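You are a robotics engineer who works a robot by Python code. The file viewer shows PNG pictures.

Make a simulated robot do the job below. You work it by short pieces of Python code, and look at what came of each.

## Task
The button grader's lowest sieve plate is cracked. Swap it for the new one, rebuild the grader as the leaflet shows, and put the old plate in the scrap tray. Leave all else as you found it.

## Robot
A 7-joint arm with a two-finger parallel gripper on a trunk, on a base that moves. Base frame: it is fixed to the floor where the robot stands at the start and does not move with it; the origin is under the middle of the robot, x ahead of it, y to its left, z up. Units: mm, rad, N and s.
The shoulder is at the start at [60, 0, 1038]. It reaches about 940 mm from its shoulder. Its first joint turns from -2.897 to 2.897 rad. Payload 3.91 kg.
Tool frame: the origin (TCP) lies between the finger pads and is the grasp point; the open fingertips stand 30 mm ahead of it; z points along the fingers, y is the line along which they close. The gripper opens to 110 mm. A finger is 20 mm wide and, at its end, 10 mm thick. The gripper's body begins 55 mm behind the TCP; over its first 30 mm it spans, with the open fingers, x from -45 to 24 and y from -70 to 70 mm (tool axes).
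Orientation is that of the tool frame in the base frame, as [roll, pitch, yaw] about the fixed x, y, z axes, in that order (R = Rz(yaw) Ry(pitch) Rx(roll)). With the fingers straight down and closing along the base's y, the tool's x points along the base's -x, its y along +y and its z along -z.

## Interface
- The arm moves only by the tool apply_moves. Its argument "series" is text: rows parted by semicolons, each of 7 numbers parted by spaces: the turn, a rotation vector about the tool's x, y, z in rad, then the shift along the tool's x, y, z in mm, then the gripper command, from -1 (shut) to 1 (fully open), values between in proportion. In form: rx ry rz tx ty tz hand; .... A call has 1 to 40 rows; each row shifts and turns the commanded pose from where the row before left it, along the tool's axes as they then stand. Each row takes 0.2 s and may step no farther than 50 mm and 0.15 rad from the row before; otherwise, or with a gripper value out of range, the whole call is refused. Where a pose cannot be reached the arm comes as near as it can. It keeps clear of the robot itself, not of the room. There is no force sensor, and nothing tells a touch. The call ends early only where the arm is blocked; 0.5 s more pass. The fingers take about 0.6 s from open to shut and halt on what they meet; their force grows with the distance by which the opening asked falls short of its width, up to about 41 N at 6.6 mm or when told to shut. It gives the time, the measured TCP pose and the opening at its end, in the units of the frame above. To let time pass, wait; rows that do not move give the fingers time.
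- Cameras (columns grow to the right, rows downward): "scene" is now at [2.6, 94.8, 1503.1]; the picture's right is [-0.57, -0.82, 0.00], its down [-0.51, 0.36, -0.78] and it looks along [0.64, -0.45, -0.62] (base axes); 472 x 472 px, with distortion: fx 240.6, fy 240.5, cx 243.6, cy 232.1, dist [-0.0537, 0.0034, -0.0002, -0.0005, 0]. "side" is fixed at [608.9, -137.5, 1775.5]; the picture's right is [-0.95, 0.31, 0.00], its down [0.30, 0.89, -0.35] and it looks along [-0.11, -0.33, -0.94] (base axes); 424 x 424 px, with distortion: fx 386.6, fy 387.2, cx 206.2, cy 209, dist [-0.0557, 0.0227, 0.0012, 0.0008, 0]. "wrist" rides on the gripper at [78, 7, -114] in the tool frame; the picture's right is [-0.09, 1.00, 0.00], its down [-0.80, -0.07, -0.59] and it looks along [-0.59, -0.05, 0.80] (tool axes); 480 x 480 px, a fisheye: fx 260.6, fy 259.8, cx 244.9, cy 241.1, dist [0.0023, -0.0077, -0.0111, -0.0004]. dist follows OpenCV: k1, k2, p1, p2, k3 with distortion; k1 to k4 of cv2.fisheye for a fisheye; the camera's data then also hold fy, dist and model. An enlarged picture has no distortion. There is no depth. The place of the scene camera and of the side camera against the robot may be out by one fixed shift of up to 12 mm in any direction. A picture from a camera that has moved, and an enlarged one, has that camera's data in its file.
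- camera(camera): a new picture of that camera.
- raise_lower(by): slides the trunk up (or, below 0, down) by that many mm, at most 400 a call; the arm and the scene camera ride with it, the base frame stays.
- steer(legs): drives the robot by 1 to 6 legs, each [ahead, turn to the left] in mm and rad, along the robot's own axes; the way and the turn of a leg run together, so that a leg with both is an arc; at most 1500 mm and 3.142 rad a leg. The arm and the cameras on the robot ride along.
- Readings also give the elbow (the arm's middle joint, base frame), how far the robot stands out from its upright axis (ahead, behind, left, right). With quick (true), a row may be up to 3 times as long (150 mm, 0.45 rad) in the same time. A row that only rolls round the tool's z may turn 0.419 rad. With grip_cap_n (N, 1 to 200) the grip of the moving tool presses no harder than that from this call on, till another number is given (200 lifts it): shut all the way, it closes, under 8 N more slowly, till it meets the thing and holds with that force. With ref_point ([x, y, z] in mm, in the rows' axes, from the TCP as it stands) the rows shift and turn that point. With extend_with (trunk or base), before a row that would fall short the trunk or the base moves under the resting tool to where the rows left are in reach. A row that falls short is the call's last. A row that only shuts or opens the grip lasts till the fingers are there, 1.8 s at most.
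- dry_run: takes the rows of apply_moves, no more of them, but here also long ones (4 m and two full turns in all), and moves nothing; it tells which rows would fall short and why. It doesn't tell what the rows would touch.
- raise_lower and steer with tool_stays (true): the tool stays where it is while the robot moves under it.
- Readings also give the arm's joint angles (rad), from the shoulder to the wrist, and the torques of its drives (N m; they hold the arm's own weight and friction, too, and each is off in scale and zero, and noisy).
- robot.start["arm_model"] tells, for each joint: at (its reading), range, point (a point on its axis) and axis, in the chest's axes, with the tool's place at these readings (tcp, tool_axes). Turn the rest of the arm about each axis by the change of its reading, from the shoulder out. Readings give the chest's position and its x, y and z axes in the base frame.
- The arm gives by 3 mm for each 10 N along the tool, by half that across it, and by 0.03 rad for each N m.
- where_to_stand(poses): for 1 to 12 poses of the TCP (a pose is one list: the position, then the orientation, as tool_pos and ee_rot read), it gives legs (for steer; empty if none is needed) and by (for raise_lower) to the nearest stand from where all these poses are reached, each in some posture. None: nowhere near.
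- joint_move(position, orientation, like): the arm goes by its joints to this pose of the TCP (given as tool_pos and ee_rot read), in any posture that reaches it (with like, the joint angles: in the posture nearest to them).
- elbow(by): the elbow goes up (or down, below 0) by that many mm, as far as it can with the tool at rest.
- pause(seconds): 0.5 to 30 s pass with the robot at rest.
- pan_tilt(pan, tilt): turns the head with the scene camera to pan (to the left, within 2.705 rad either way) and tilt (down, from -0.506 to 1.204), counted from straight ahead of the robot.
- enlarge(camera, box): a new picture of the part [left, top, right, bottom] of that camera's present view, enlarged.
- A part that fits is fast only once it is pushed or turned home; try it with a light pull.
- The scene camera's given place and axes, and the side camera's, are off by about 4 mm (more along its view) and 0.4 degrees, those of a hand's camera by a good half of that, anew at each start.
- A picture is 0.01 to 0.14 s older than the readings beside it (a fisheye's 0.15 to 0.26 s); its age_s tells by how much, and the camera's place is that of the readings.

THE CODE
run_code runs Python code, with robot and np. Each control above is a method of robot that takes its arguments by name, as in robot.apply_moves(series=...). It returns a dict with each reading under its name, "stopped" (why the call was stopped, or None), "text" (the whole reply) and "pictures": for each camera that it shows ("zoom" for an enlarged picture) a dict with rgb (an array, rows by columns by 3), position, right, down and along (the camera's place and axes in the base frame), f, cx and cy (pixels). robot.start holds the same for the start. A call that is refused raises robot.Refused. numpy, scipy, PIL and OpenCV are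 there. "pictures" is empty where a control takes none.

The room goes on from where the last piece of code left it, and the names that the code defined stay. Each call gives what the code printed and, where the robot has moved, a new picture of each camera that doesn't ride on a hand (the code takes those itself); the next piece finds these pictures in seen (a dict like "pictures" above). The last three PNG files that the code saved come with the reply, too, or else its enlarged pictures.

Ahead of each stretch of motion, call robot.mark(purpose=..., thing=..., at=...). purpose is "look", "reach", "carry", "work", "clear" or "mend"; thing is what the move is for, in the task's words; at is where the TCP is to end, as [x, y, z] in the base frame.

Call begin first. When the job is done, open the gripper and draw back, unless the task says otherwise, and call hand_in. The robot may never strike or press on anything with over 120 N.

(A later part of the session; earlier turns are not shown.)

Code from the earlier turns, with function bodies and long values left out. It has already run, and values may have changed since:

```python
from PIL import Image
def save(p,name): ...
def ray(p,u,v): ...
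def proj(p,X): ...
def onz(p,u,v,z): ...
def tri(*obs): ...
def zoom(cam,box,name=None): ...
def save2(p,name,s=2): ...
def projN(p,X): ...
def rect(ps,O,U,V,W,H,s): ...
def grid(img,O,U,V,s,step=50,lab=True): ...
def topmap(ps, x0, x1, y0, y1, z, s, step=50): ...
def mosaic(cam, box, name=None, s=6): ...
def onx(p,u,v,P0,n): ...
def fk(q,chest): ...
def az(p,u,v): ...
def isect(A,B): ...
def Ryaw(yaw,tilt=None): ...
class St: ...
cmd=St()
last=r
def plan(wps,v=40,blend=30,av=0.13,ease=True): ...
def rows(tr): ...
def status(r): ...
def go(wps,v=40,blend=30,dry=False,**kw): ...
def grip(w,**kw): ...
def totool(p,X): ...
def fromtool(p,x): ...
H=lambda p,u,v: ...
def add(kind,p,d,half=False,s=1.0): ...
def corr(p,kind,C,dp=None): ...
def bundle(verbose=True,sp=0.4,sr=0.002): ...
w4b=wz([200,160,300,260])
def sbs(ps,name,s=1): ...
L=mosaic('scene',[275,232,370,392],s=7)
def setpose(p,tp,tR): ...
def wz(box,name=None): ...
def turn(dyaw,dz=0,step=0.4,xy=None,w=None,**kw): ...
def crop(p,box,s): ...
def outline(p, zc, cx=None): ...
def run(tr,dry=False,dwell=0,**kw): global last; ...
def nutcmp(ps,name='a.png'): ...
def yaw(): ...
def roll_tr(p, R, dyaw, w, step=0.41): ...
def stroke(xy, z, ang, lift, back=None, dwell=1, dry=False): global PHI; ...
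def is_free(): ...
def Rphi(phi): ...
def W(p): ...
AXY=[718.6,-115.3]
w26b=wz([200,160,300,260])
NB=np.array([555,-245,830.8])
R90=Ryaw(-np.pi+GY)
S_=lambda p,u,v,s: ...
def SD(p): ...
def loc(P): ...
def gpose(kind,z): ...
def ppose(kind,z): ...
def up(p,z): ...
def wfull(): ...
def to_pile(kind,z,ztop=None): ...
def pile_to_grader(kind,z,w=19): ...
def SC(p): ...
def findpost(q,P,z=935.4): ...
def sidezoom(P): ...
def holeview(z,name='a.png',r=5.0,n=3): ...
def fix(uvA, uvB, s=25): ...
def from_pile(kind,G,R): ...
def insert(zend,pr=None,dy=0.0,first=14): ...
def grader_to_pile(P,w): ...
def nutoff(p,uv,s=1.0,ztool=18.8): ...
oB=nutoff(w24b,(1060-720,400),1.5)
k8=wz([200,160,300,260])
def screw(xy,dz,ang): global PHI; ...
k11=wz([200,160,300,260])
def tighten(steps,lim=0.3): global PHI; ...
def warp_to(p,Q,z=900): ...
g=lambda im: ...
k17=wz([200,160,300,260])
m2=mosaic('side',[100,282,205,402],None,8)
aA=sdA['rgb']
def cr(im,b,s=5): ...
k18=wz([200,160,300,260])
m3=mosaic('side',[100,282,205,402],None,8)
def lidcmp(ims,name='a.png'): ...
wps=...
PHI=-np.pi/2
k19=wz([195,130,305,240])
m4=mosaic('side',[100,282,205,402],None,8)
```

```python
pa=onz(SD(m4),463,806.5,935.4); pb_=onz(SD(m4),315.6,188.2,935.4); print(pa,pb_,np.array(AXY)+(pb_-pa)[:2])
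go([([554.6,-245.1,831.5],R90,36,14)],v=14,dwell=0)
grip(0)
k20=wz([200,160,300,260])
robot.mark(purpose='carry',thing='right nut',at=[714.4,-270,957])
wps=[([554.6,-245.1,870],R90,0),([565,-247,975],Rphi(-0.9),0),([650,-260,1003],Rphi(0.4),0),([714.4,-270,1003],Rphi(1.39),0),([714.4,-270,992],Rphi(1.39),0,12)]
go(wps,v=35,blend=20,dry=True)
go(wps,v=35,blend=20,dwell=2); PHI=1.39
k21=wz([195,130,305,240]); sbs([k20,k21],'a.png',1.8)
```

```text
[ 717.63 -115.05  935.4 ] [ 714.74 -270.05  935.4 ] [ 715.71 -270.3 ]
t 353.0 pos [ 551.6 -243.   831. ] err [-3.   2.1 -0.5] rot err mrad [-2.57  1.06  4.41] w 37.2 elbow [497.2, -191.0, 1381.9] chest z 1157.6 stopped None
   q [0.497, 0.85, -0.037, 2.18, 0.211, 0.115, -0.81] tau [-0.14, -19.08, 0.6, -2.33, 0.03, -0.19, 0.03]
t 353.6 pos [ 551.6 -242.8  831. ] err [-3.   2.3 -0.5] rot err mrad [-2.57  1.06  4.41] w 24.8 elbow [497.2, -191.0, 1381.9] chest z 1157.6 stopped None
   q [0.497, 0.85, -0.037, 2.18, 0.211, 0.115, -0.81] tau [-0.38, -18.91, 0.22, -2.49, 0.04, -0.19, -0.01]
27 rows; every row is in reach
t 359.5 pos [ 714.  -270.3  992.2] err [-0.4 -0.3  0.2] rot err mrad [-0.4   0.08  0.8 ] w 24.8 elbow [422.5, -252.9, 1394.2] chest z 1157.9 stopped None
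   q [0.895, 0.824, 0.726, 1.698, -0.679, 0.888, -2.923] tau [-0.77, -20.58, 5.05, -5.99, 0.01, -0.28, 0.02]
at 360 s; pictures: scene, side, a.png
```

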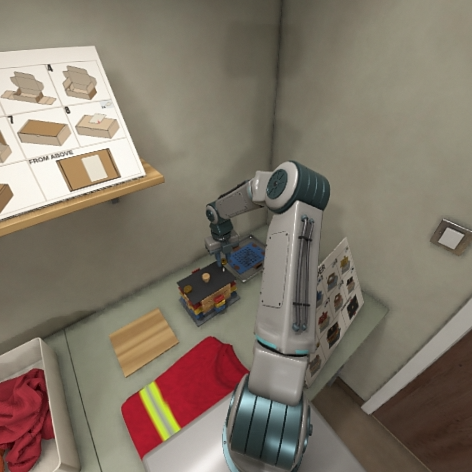

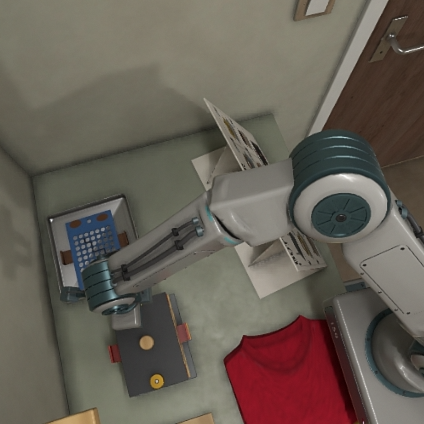

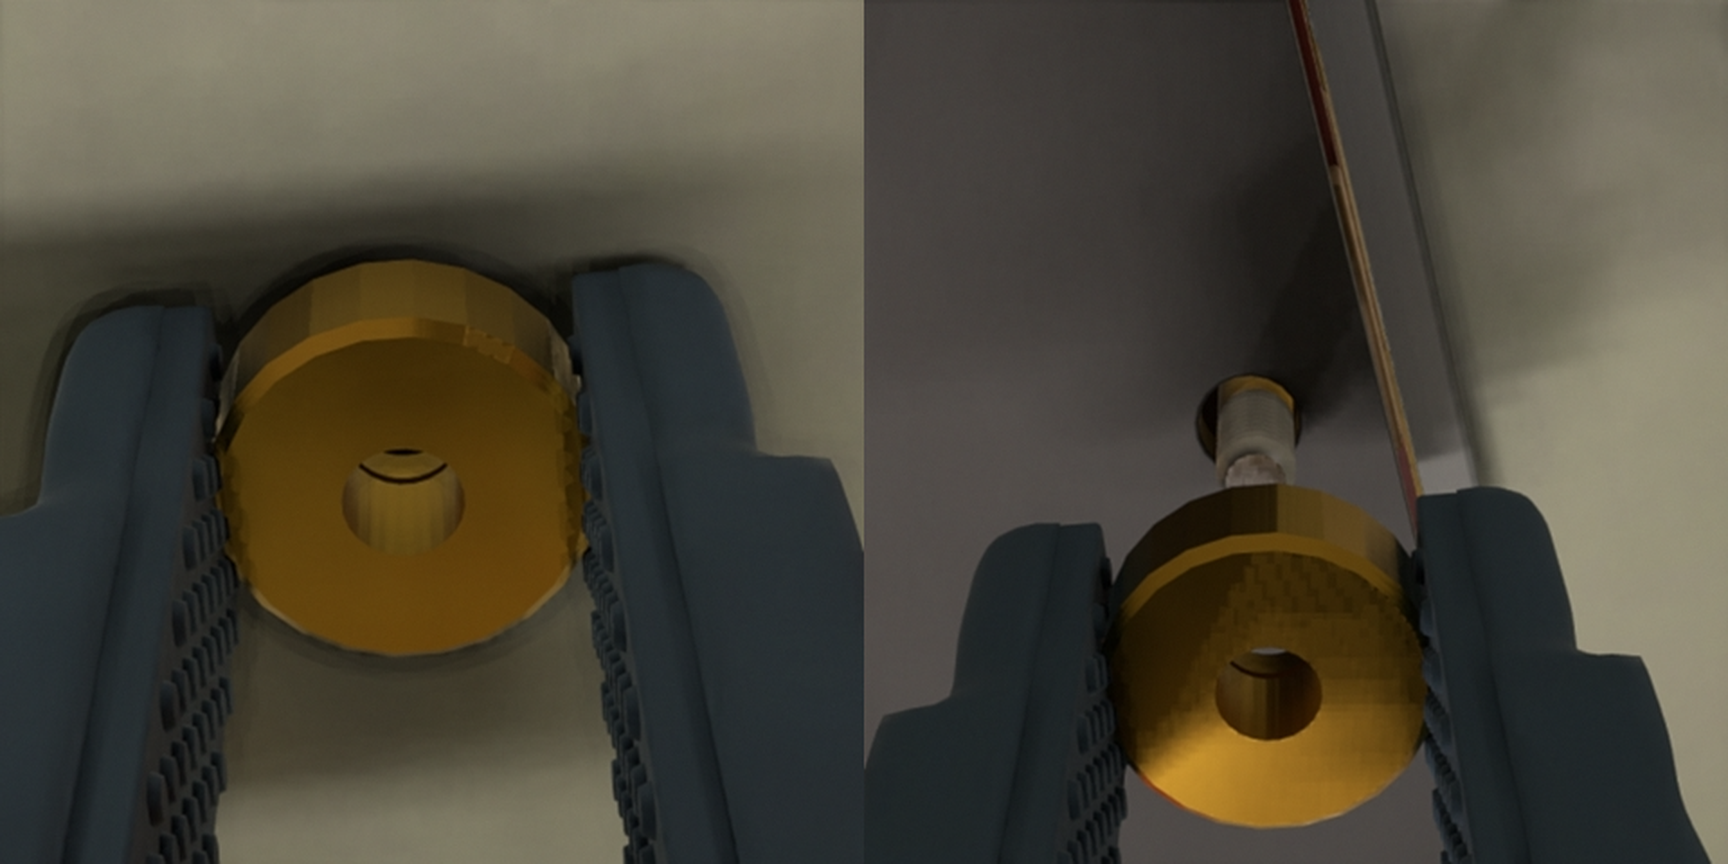

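```python
a_=totool(k21,onz(*S_(W(k21),391,479,1.8),935.4)); b_=nutoff(k21,(405,694),1.8,19.4); print(a_,b_)
d_=cmd.R.apply([*(a_-b_)[:2],0]); print(d_, cmd.p+d_, cmd.R.apply([*a_[:2],0])+cmd.p)
k22=wz([230,175,265,210]); 
im=(255*(k22['rgb']/255.)**0.7).astype(np.uint8); save(dict(rgb=np.array(Image.fromarray(im).resize((960,960),Image.BICUBIC))),'a.png')
```

```text
[ 0.76 -0.98 56.6 ] [-1.49 -0.1  19.4 ]
[ 2.38  0.42 -0.  ] [ 716.78 -269.58  992.  ] [ 715.34 -269.19  992.  ]
at 360 s; pictures: a.png
```

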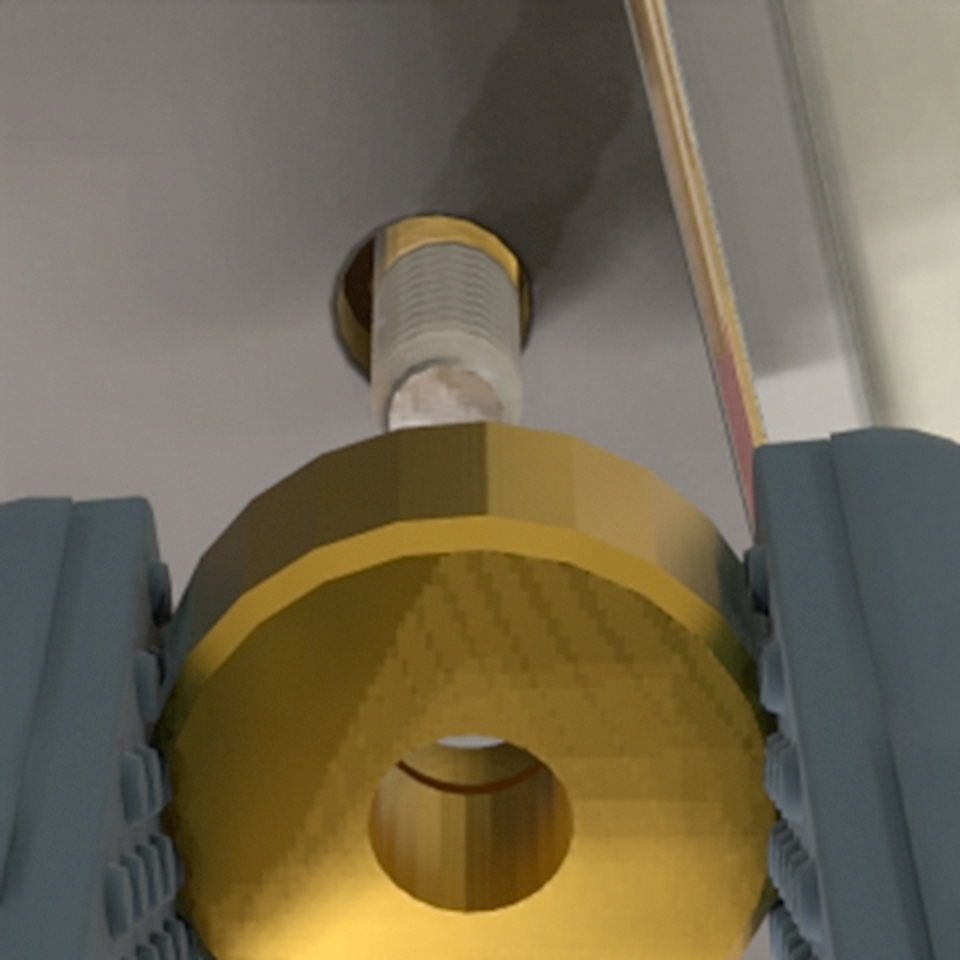

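```python
BXY=[715.0,-269.4]
go([([*BXY,968],cmd.R,0,14),([*BXY,961],cmd.R,0,4),([*BXY,956.0],cmd.R,0,3)],v=14,blend=1,dwell=2)
k23=wz([200,160,300,260]); nutcmp([k23,k8,w26b])
```

```text
t 361.2 pos [ 714.3 -268.2  957. ] err [-0.7  1.2  1. ] rot err mrad [-2.16 -2.62 -0.21] w 24.8 elbow [430.7, -265.2, 1370.5] chest z 1158.4 stopped None
   q [0.902, 0.899, 0.74, 1.707, -0.78, 0.853, -2.852] tau [-0.87, -18.06, 5.25, -3.34, 0.39, 0.25, -0.06]
at 361 s; pictures: scene, side, a.png
```

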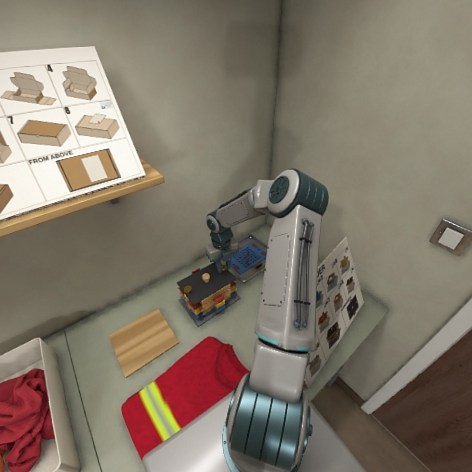

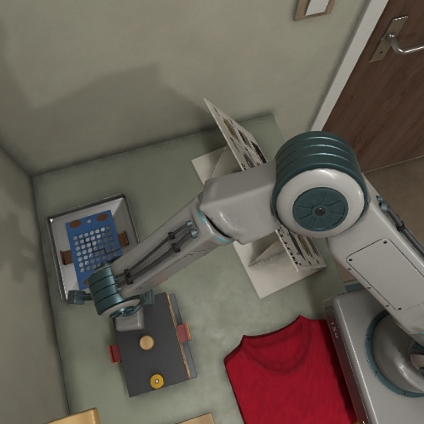

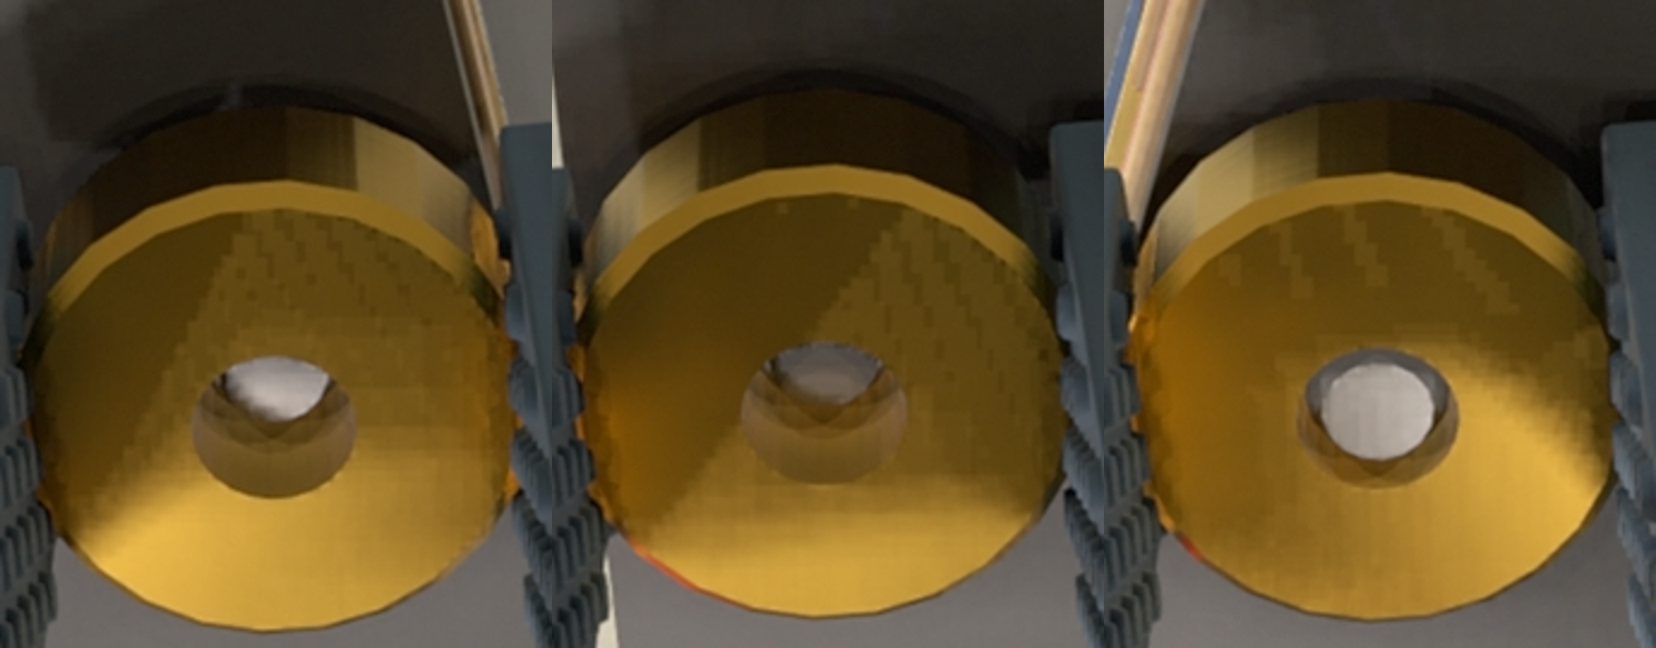

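```python
robot.mark(purpose='work',thing='right nut',at=[714.6,-269.8,954.4])
BXY=[714.6,-269.8]
screw(BXY,-0.7,-6.28)
k24=wz([200,160,300,260]); nutcmp([k23,k24,w26b]); print(PHI)
```

```text
t 365.2 pos [ 713.5 -268.5  956.6] err [-1.1  1.3  1.3] rot err mrad [ 1.17 -2.27 -1.39] w 24.8 elbow [551.7, -38.0, 1370.6] chest z 1158.4 stopped None
   q [-0.115, 0.899, -0.737, 1.707, 0.778, 0.85, 2.267] tau [-0.52, -18.3, -3.62, -2.9, -0.23, 0.75, 0.04]
-4.890000000000001
at 365 s; pictures: scene, side, a.png
```

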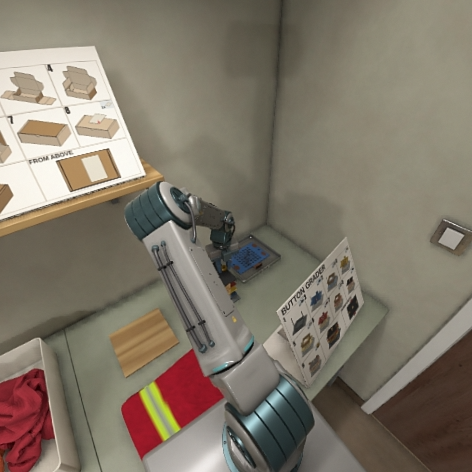

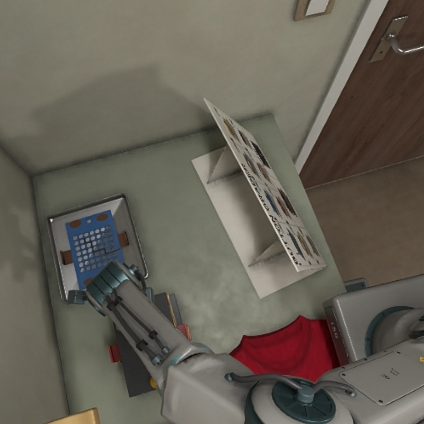

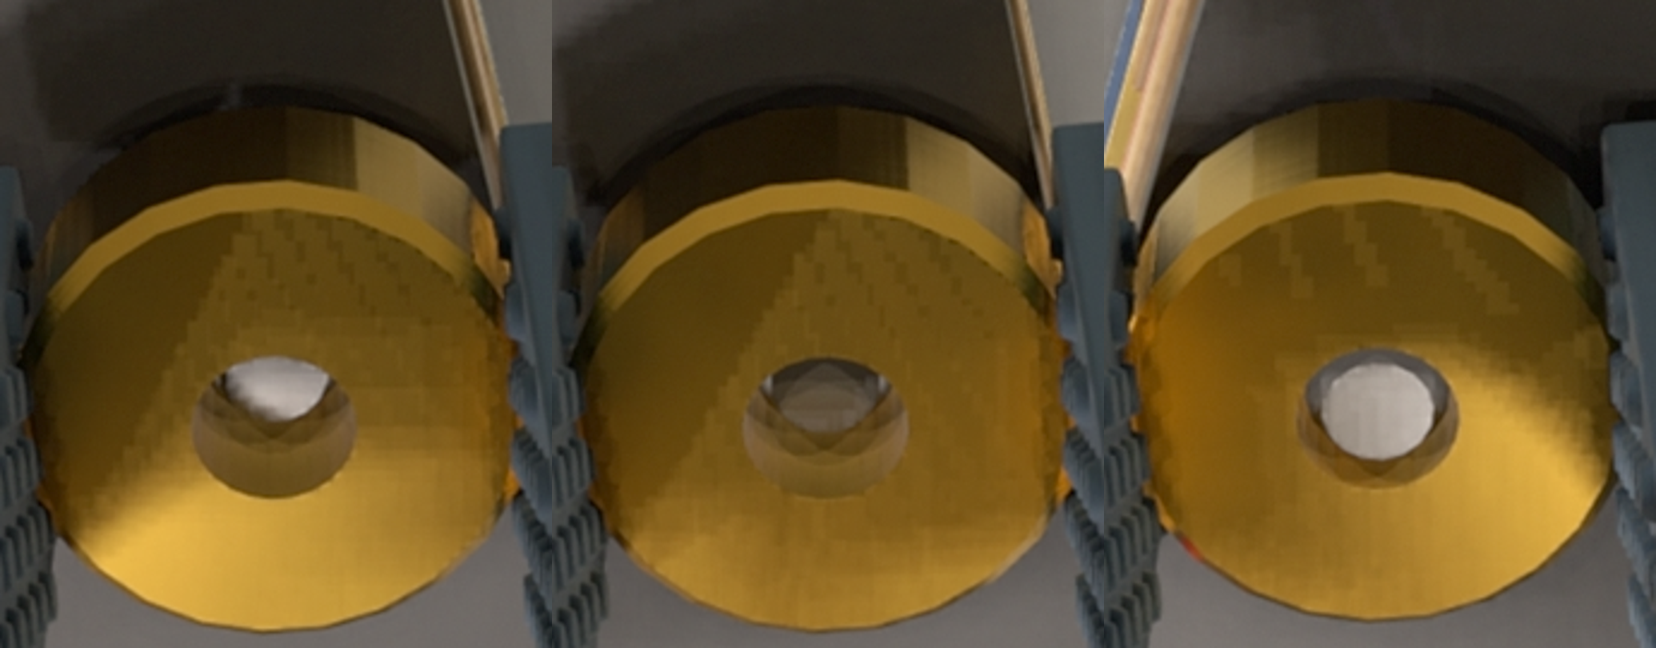

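```python
stroke(BXY,958.2,-6.283,-1.4)
k25=wz([200,160,300,260])
stroke(BXY,957.0,-6.283,-1.4)
k26=wz([200,160,300,260]); nutcmp([k25,k26,k11]); print(PHI)
```

```text
t 370.2 pos [ 711.8 -268.3  958.8] err [-2.8  1.5  0.6] rot err mrad [-3.32  1.69 -4.2 ] w 24.8 elbow [429.4, -263.2, 1374.2] chest z 1158.4 stopped None
   q [0.897, 0.892, 0.731, 1.71, -0.77, 0.848, -2.855] tau [-0.58, -20.71, 5.84, -5.58, 0.08, -0.33, 0.05]
t 374.2 pos [ 711.7 -268.3  956.7] err [-2.9  1.5 -0.1] rot err mrad [-0.37  6.2  -3.38] w 24.8 elbow [555.7, -31.9, 1368.7] chest z 1158.4 stopped None
   q [-0.122, 0.904, -0.747, 1.707, 0.78, 0.857, 2.271] tau [-1.39, -20.88, -3.38, -6.65, 0.3, 0.01, -0.01]
t 379.2 pos [ 711.7 -268.1  957.1] err [-2.9  1.7  0.1] rot err mrad [-4.7  -0.07 -3.21] w 24.8 elbow [432.5, -262.2, 1374.2] chest z 1158.4 stopped None
   q [0.894, 0.892, 0.724, 1.714, -0.771, 0.841, -2.854] tau [-1.49, -20.45, 6.59, -5.12, 0.21, -0.53, 0.05]
t 383.2 pos [ 712.5 -269.1  956. ] err [-2.1  0.7  0.4] rot err mrad [-0.38  1.1  -7.39] w 24.8 elbow [557.1, -31.6, 1371.0] chest z 1158.4 stopped None
   q [-0.124, 0.908, -0.749, 1.709, 0.787, 0.855, 2.267] tau [-1.82, -20.93, -3.88, -6.67, 0.35, -0.08, 0.04]
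-4.890000000000001
at 383 s; pictures: scene, side, a.png
```

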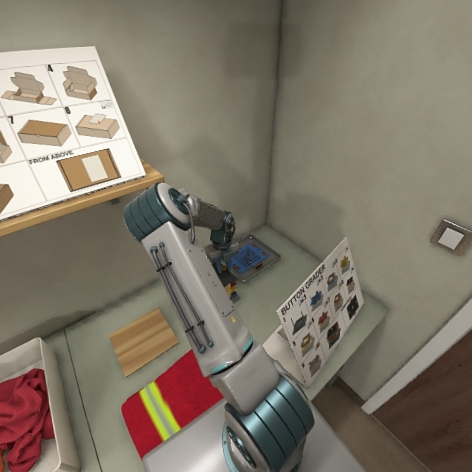

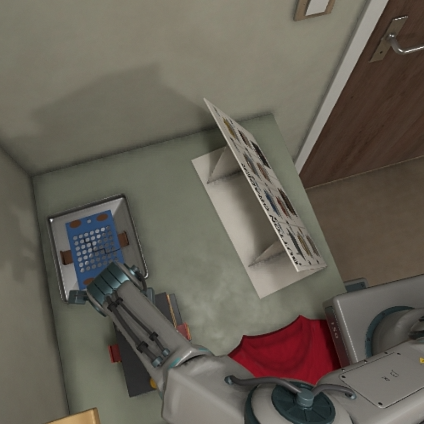

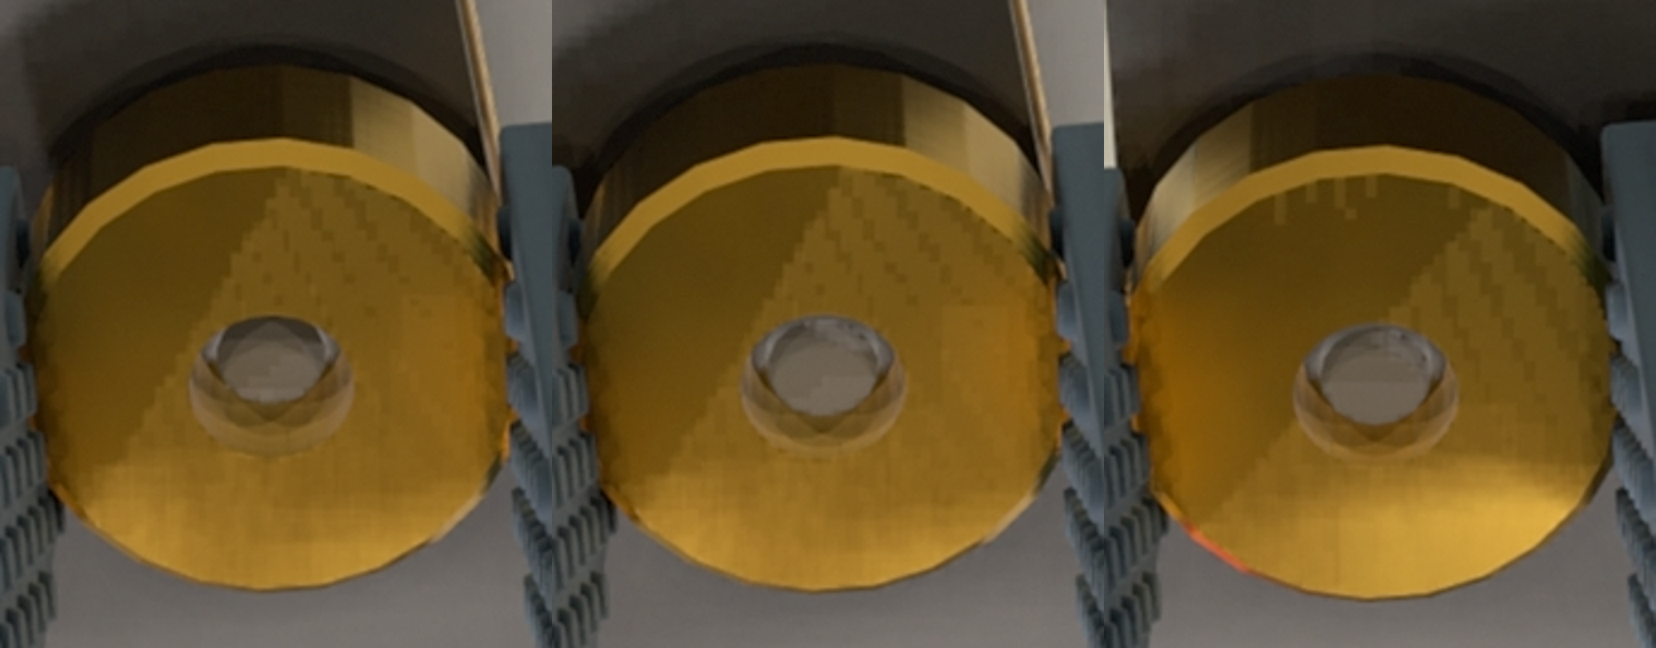

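```python
stroke(BXY,955.7,-5.5,-1.2,back=-6.283,dwell=0)
if abs(last['joint torques'][6])<0.25: tighten([0.3,0.25,0.2,0.15,0.15],lim=0.25)
k27=wz([200,160,300,260]); nutcmp([k26,k27,w4b]); print(PHI)
```

```text
t 388.2 pos [ 712.8 -269.1  956.2] err [-1.8  0.7  0.5] rot err mrad [-5.29  2.08 -0.2 ] w 24.8 elbow [431.8, -262.7, 1372.1] chest z 1158.4 stopped None
   q [0.894, 0.895, 0.726, 1.71, -0.771, 0.845, -2.857] tau [-1.44, -20.49, 5.92, -5.27, 0.24, -0.2, 0.02]
t 391.9 pos [ 712.8 -269.4  954.6] err [-1.8  0.4  0.1] rot err mrad [-0.49 -0.33 -1.39] w 24.8 elbow [542.6, -58.6, 1388.2] chest z 1157.6 stopped None
   q [-0.017, 0.843, -0.581, 1.709, 0.62, 0.778, 1.597] tau [-2.01, -21.38, -2.52, -5.83, 0.33, 0.38, 0.01]
t 392.4 pos [ 712.6 -269.1  954.6] err [-2.    0.7   0.13] rot err mrad [-1.13  1.76 -5.39] w 24.8 elbow [545.8, -48.3, 1384.0] chest z 1157.6 stopped None
   q [-0.059, 0.867, -0.648, 1.709, 0.688, 0.805, 1.85] tau [-1.5, -20.54, -2.88, -5.89, 0.17, 0.42, 0.05]
  PHI -4.41 tau7 0.05 w 24.8 [1.396, -6.109]
t 393.2 pos [ 711.9 -268.8  954.6] err [-2.7   1.    0.15] rot err mrad [-1.7   2.94 -0.39] w 24.8 elbow [550.5, -41.3, 1376.1] chest z 1157.6 stopped None
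   q [-0.094, 0.888, -0.7, 1.709, 0.74, 0.829, 2.063] tau [-1.81, -20.53, -2.81, -6.14, 0.59, 0.26, 0.09]
  PHI -4.66 tau7 0.09 w 24.8 [1.222, -6.283]
t 393.8 pos [ 711.9 -268.6  954.6] err [-2.7   1.2   0.17] rot err mrad [-1.08  3.22 -1.39] w 24.8 elbow [554.0, -35.0, 1370.8] chest z 1157.6 stopped None
   q [-0.119, 0.906, -0.74, 1.707, 0.78, 0.85, 2.236] tau [-1.82, -20.41, -3.69, -6.29, 0.43, 0.03, 0.11]
  PHI -4.86 tau7 0.11 w 24.8 [1.047, -6.283]
t 394.4 pos [ 712.  -268.5  954.6] err [-2.6   1.3   0.19] rot err mrad [-0.9   2.39  1.61] w 24.8 elbow [558.1, -28.6, 1366.9] chest z 1157.6 stopped None
   q [-0.138, 0.92, -0.77, 1.707, 0.808, 0.866, 2.363] tau [-2.1, -21.04, -3.46, -6.44, 0.63, 0.11, 0.01]
  PHI -5.01 tau7 0.01 w 24.8 [0.873, -6.283]
t 394.9 pos [ 712.1 -268.3  954.5] err [-2.5  1.5  0.1] rot err mrad [-0.53  2.5   0.61] w 24.8 elbow [561.6, -24.9, 1364.1] chest z 1157.6 stopped None
   q [-0.154, 0.932, -0.798, 1.707, 0.838, 0.881, 2.496] tau [-1.64, -20.83, -3.7, -6.24, 0.66, 0.13, 0.09]
  PHI -5.16 tau7 0.09 w 24.8 [0.698, -6.283]
-5.157000000000001
at 395 s; pictures: scene, side, a.png
```

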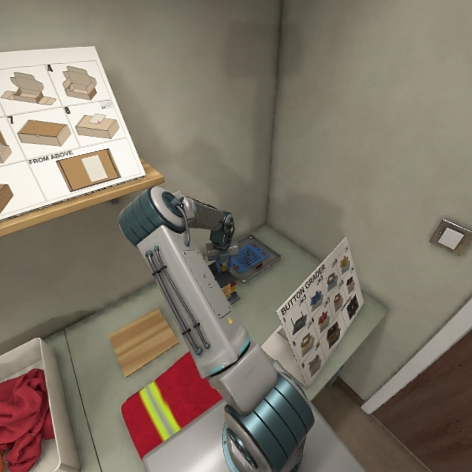

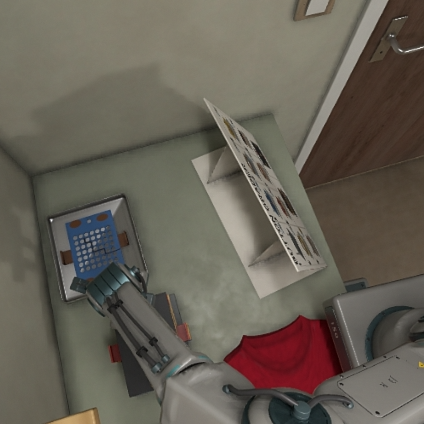

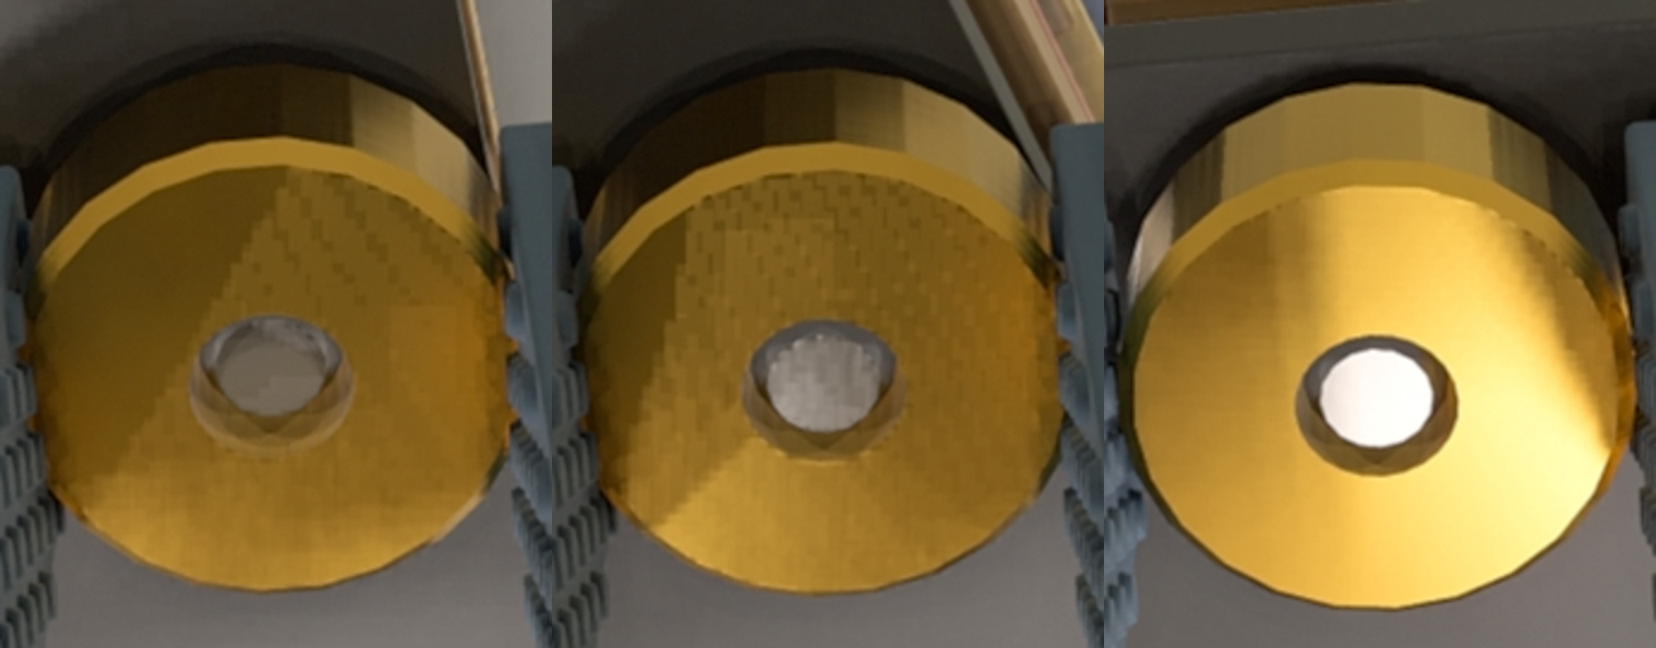

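```python
tighten([0.18,0.18,0.16],lim=0.25)
k28=wz([200,160,300,260]); nutcmp([k27,k28,w4b]); print(PHI)
```

```text
t 395.4 pos [ 711.9 -267.6  954.5] err [-2.7   2.2   0.12] rot err mrad [-2.88  2.15  4.61] w 24.8 elbow [562.1, -20.5, 1356.4] chest z 1157.6 stopped None
   q [-0.173, 0.949, -0.831, 1.707, 0.871, 0.901, 2.651] tau [-0.58, -20.87, -4.64, -5.56, 0.46, 0.05, 0.13]
  PHI -5.34 tau7 0.13 w 24.8 [0.524, -6.283]
t 395.9 pos [ 712.  -267.4  954.5] err [-2.6   2.4   0.14] rot err mrad [-0.3   3.26  4.61] w 24.8 elbow [569.4, -14.0, 1353.4] chest z 1157.6 stopped None
   q [-0.192, 0.967, -0.862, 1.705, 0.902, 0.92, 2.813] tau [-1.97, -20.49, -4.76, -5.7, 0.38, 0.17, 0.21]
  PHI -5.52 tau7 0.21 w 24.8 [0.349, -6.283]
t 396.5 pos [ 712.2 -267.3  954.5] err [-2.4   2.5   0.16] rot err mrad [1.06 3.82 4.61] w 24.8 elbow [571.1, -11.5, 1348.0] chest z 1157.6 stopped None
   q [-0.206, 0.983, -0.89, 1.705, 0.929, 0.937, 2.957] tau [-0.78, -20.79, -5.21, -5.01, 0.43, -0.32, 0.15]
  PHI -5.68 tau7 0.15 w 24.8 [0.175, -6.283]
-5.6770000000000005
at 397 s; pictures: scene, side, a.png
```

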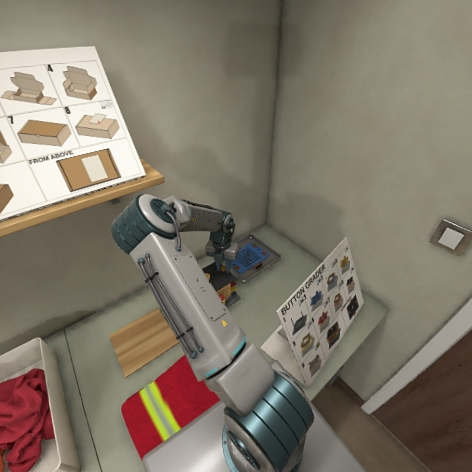

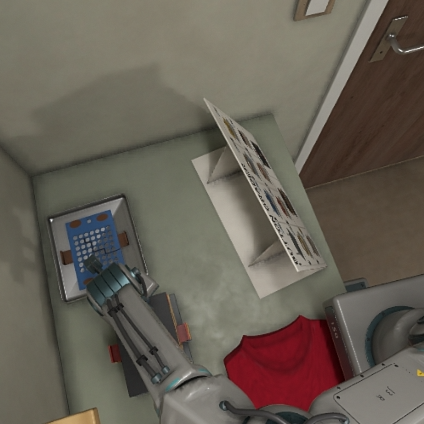

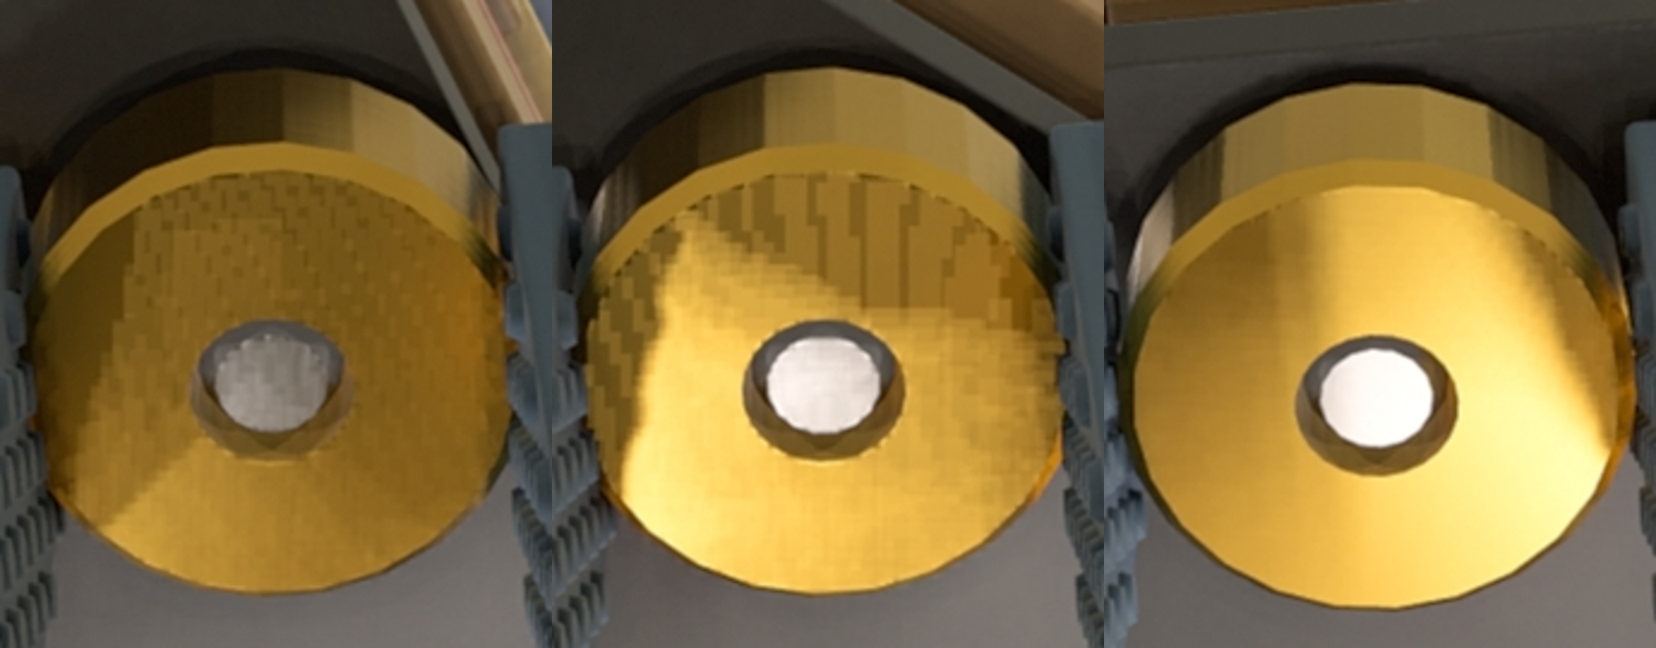

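```python
Lm=mosaic('scene',[275,235,368,388],'a.png',8)
print(L['rgb'].shape); save(L,'b.png')
```

```text
(1168, 702, 3)
at 397 s; pictures: a.png, b.png
```

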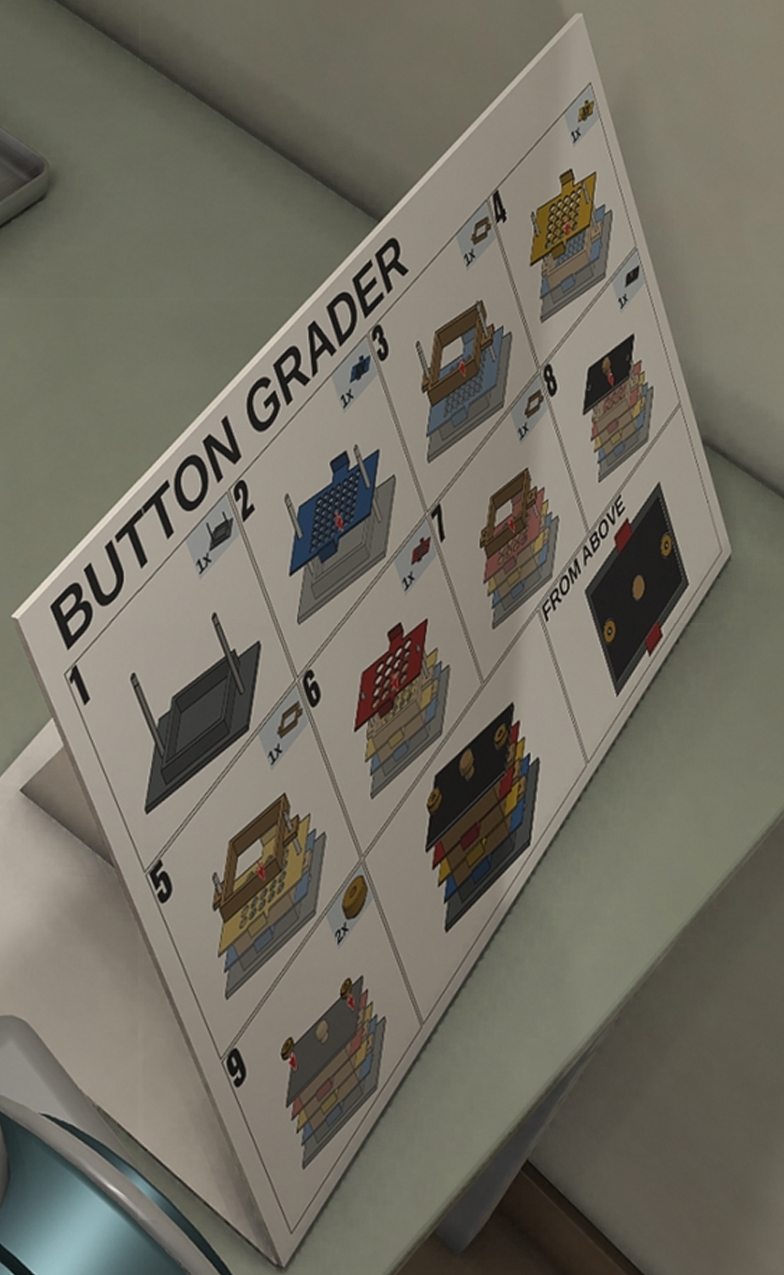

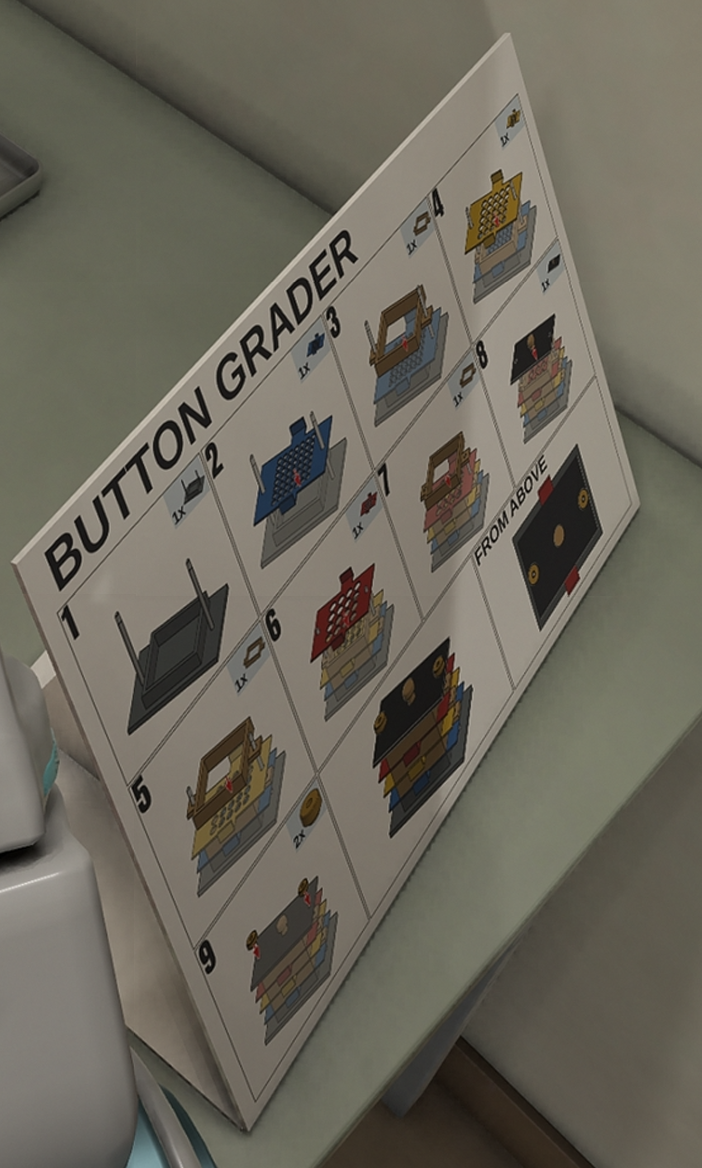

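```python
stroke(BXY,954.5,-0.25,-0.2,back=-4.712,dwell=0)
if abs(last['joint torques'][6])<0.33: tighten([0.2,0.2,0.2],lim=0.33)
k29=wz([200,160,300,260]); nutcmp([k28,k29,w4b]); print(PHI)
```

```text
t 400.7 pos [ 712.8 -269.1  954.1] err [-1.8  0.7 -0.4] rot err mrad [-4.65  0.52 -1.2 ] w 24.8 elbow [476.5, -177.2, 1407.0] chest z 1157.6 stopped None
   q [0.529, 0.763, 0.19, 1.709, -0.211, 0.688, -0.911] tau [-1.95, -20.35, 2.68, -5.5, 0.26, 0.18, 0.06]
t 401.8 pos [ 712.9 -269.   954. ] err [-1.7  0.8 -0.3] rot err mrad [-6.54 -1.28 14.8 ] w 24.8 elbow [481.5, -171.7, 1409.8] chest z 1157.5 stopped None
   q [0.485, 0.757, 0.131, 1.709, -0.152, 0.682, -0.724] tau [-1.77, -20.25, 2.42, -5.37, 0.75, 0.19, 0.4]
-1.2150000000000007
at 402 s; pictures: scene, side, a.png
```

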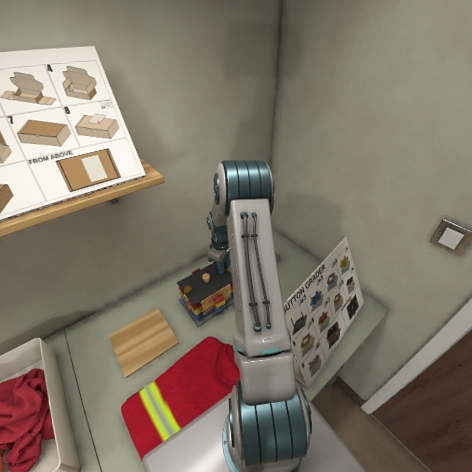

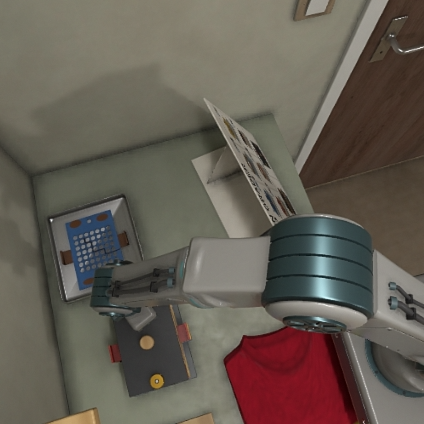

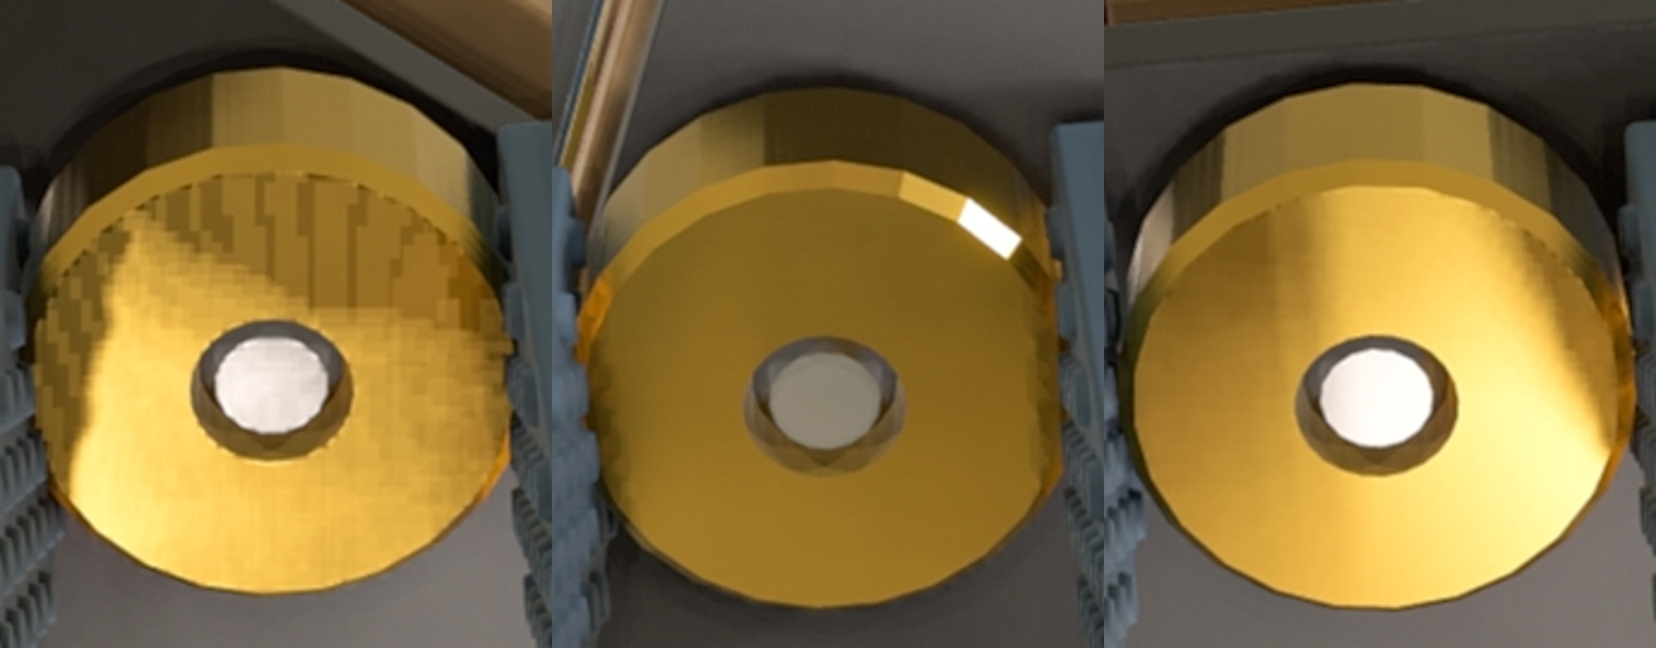

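```python
m5=mosaic('side',[100,282,205,402],None,8)
r=run([(cmd.p+[0,0,3.2],cmd.R,0)],dwell=0)
k30=wz([200,160,300,260])
print('pull err',np.array(r['tool_pos'])-cmd.p)
robot.mark(purpose='reach',thing='left nut',at=[718.6,-115.3,954.6])
run([(np.array([*BXY,955.5]),cmd.R,38)])
PHI=1.601-2*0.7854
wps=[([*BXY,990],Rphi(-1.05),38),([*AXY,990],Rphi(PHI-0.05),38),([*AXY,954.6],Rphi(PHI),38,14)]
go(wps,v=35,blend=12,dwell=1)
k31=wz([200,160,300,260]); nutcmp([k30,k31,k18],'b.png')
save(dict(rgb=np.hstack([m5['rgb'],np.dstack([g(m4['rgb']),g(m5['rgb']),g(m5['rgb'])])])),'a.png')
```

```text
t 402.2 pos [ 712.9 -269.   954. ] err [-1.7  0.8 -3.5] rot err mrad [-5.6  -0.93 10.8 ] w 24.8 elbow [483.7, -169.7, 1410.5] chest z 1156.5 stopped None
   q [0.485, 0.756, 0.129, 1.714, -0.15, 0.681, -0.721] tau [-0.89, -23.86, 3.37, -5.33, 0.78, 0.99, 0.22]
pull err [-1.7  0.8 -3.5]
t 403.2 pos [ 711.3 -268.   955.6] err [-3.3  1.8  0.1] rot err mrad [ 0.49 -6.19  3.79] w 38.1 elbow [479.4, -168.5, 1407.5] chest z 1158.4 stopped None
   q [0.492, 0.754, 0.134, 1.716, -0.141, 0.677, -0.721] tau [0.01, -20.81, 1.57, -6.12, 0.02, -0.15, -0.04]
t 406.3 pos [ 716.7 -113.5  954.1] err [-1.9  1.8 -0.5] rot err mrad [1.98 1.61 1.6 ] w 38.1 elbow [485.5, -139.6, 1422.6] chest z 1158.4 stopped None
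   q [0.421, 0.712, 0.41, 1.895, -0.457, 0.628, -1.403] tau [0.17, -19.36, 3.1, -5.18, -0.05, -0.22, -0.06]
at 406 s; pictures: scene, side, b.png, a.png
```

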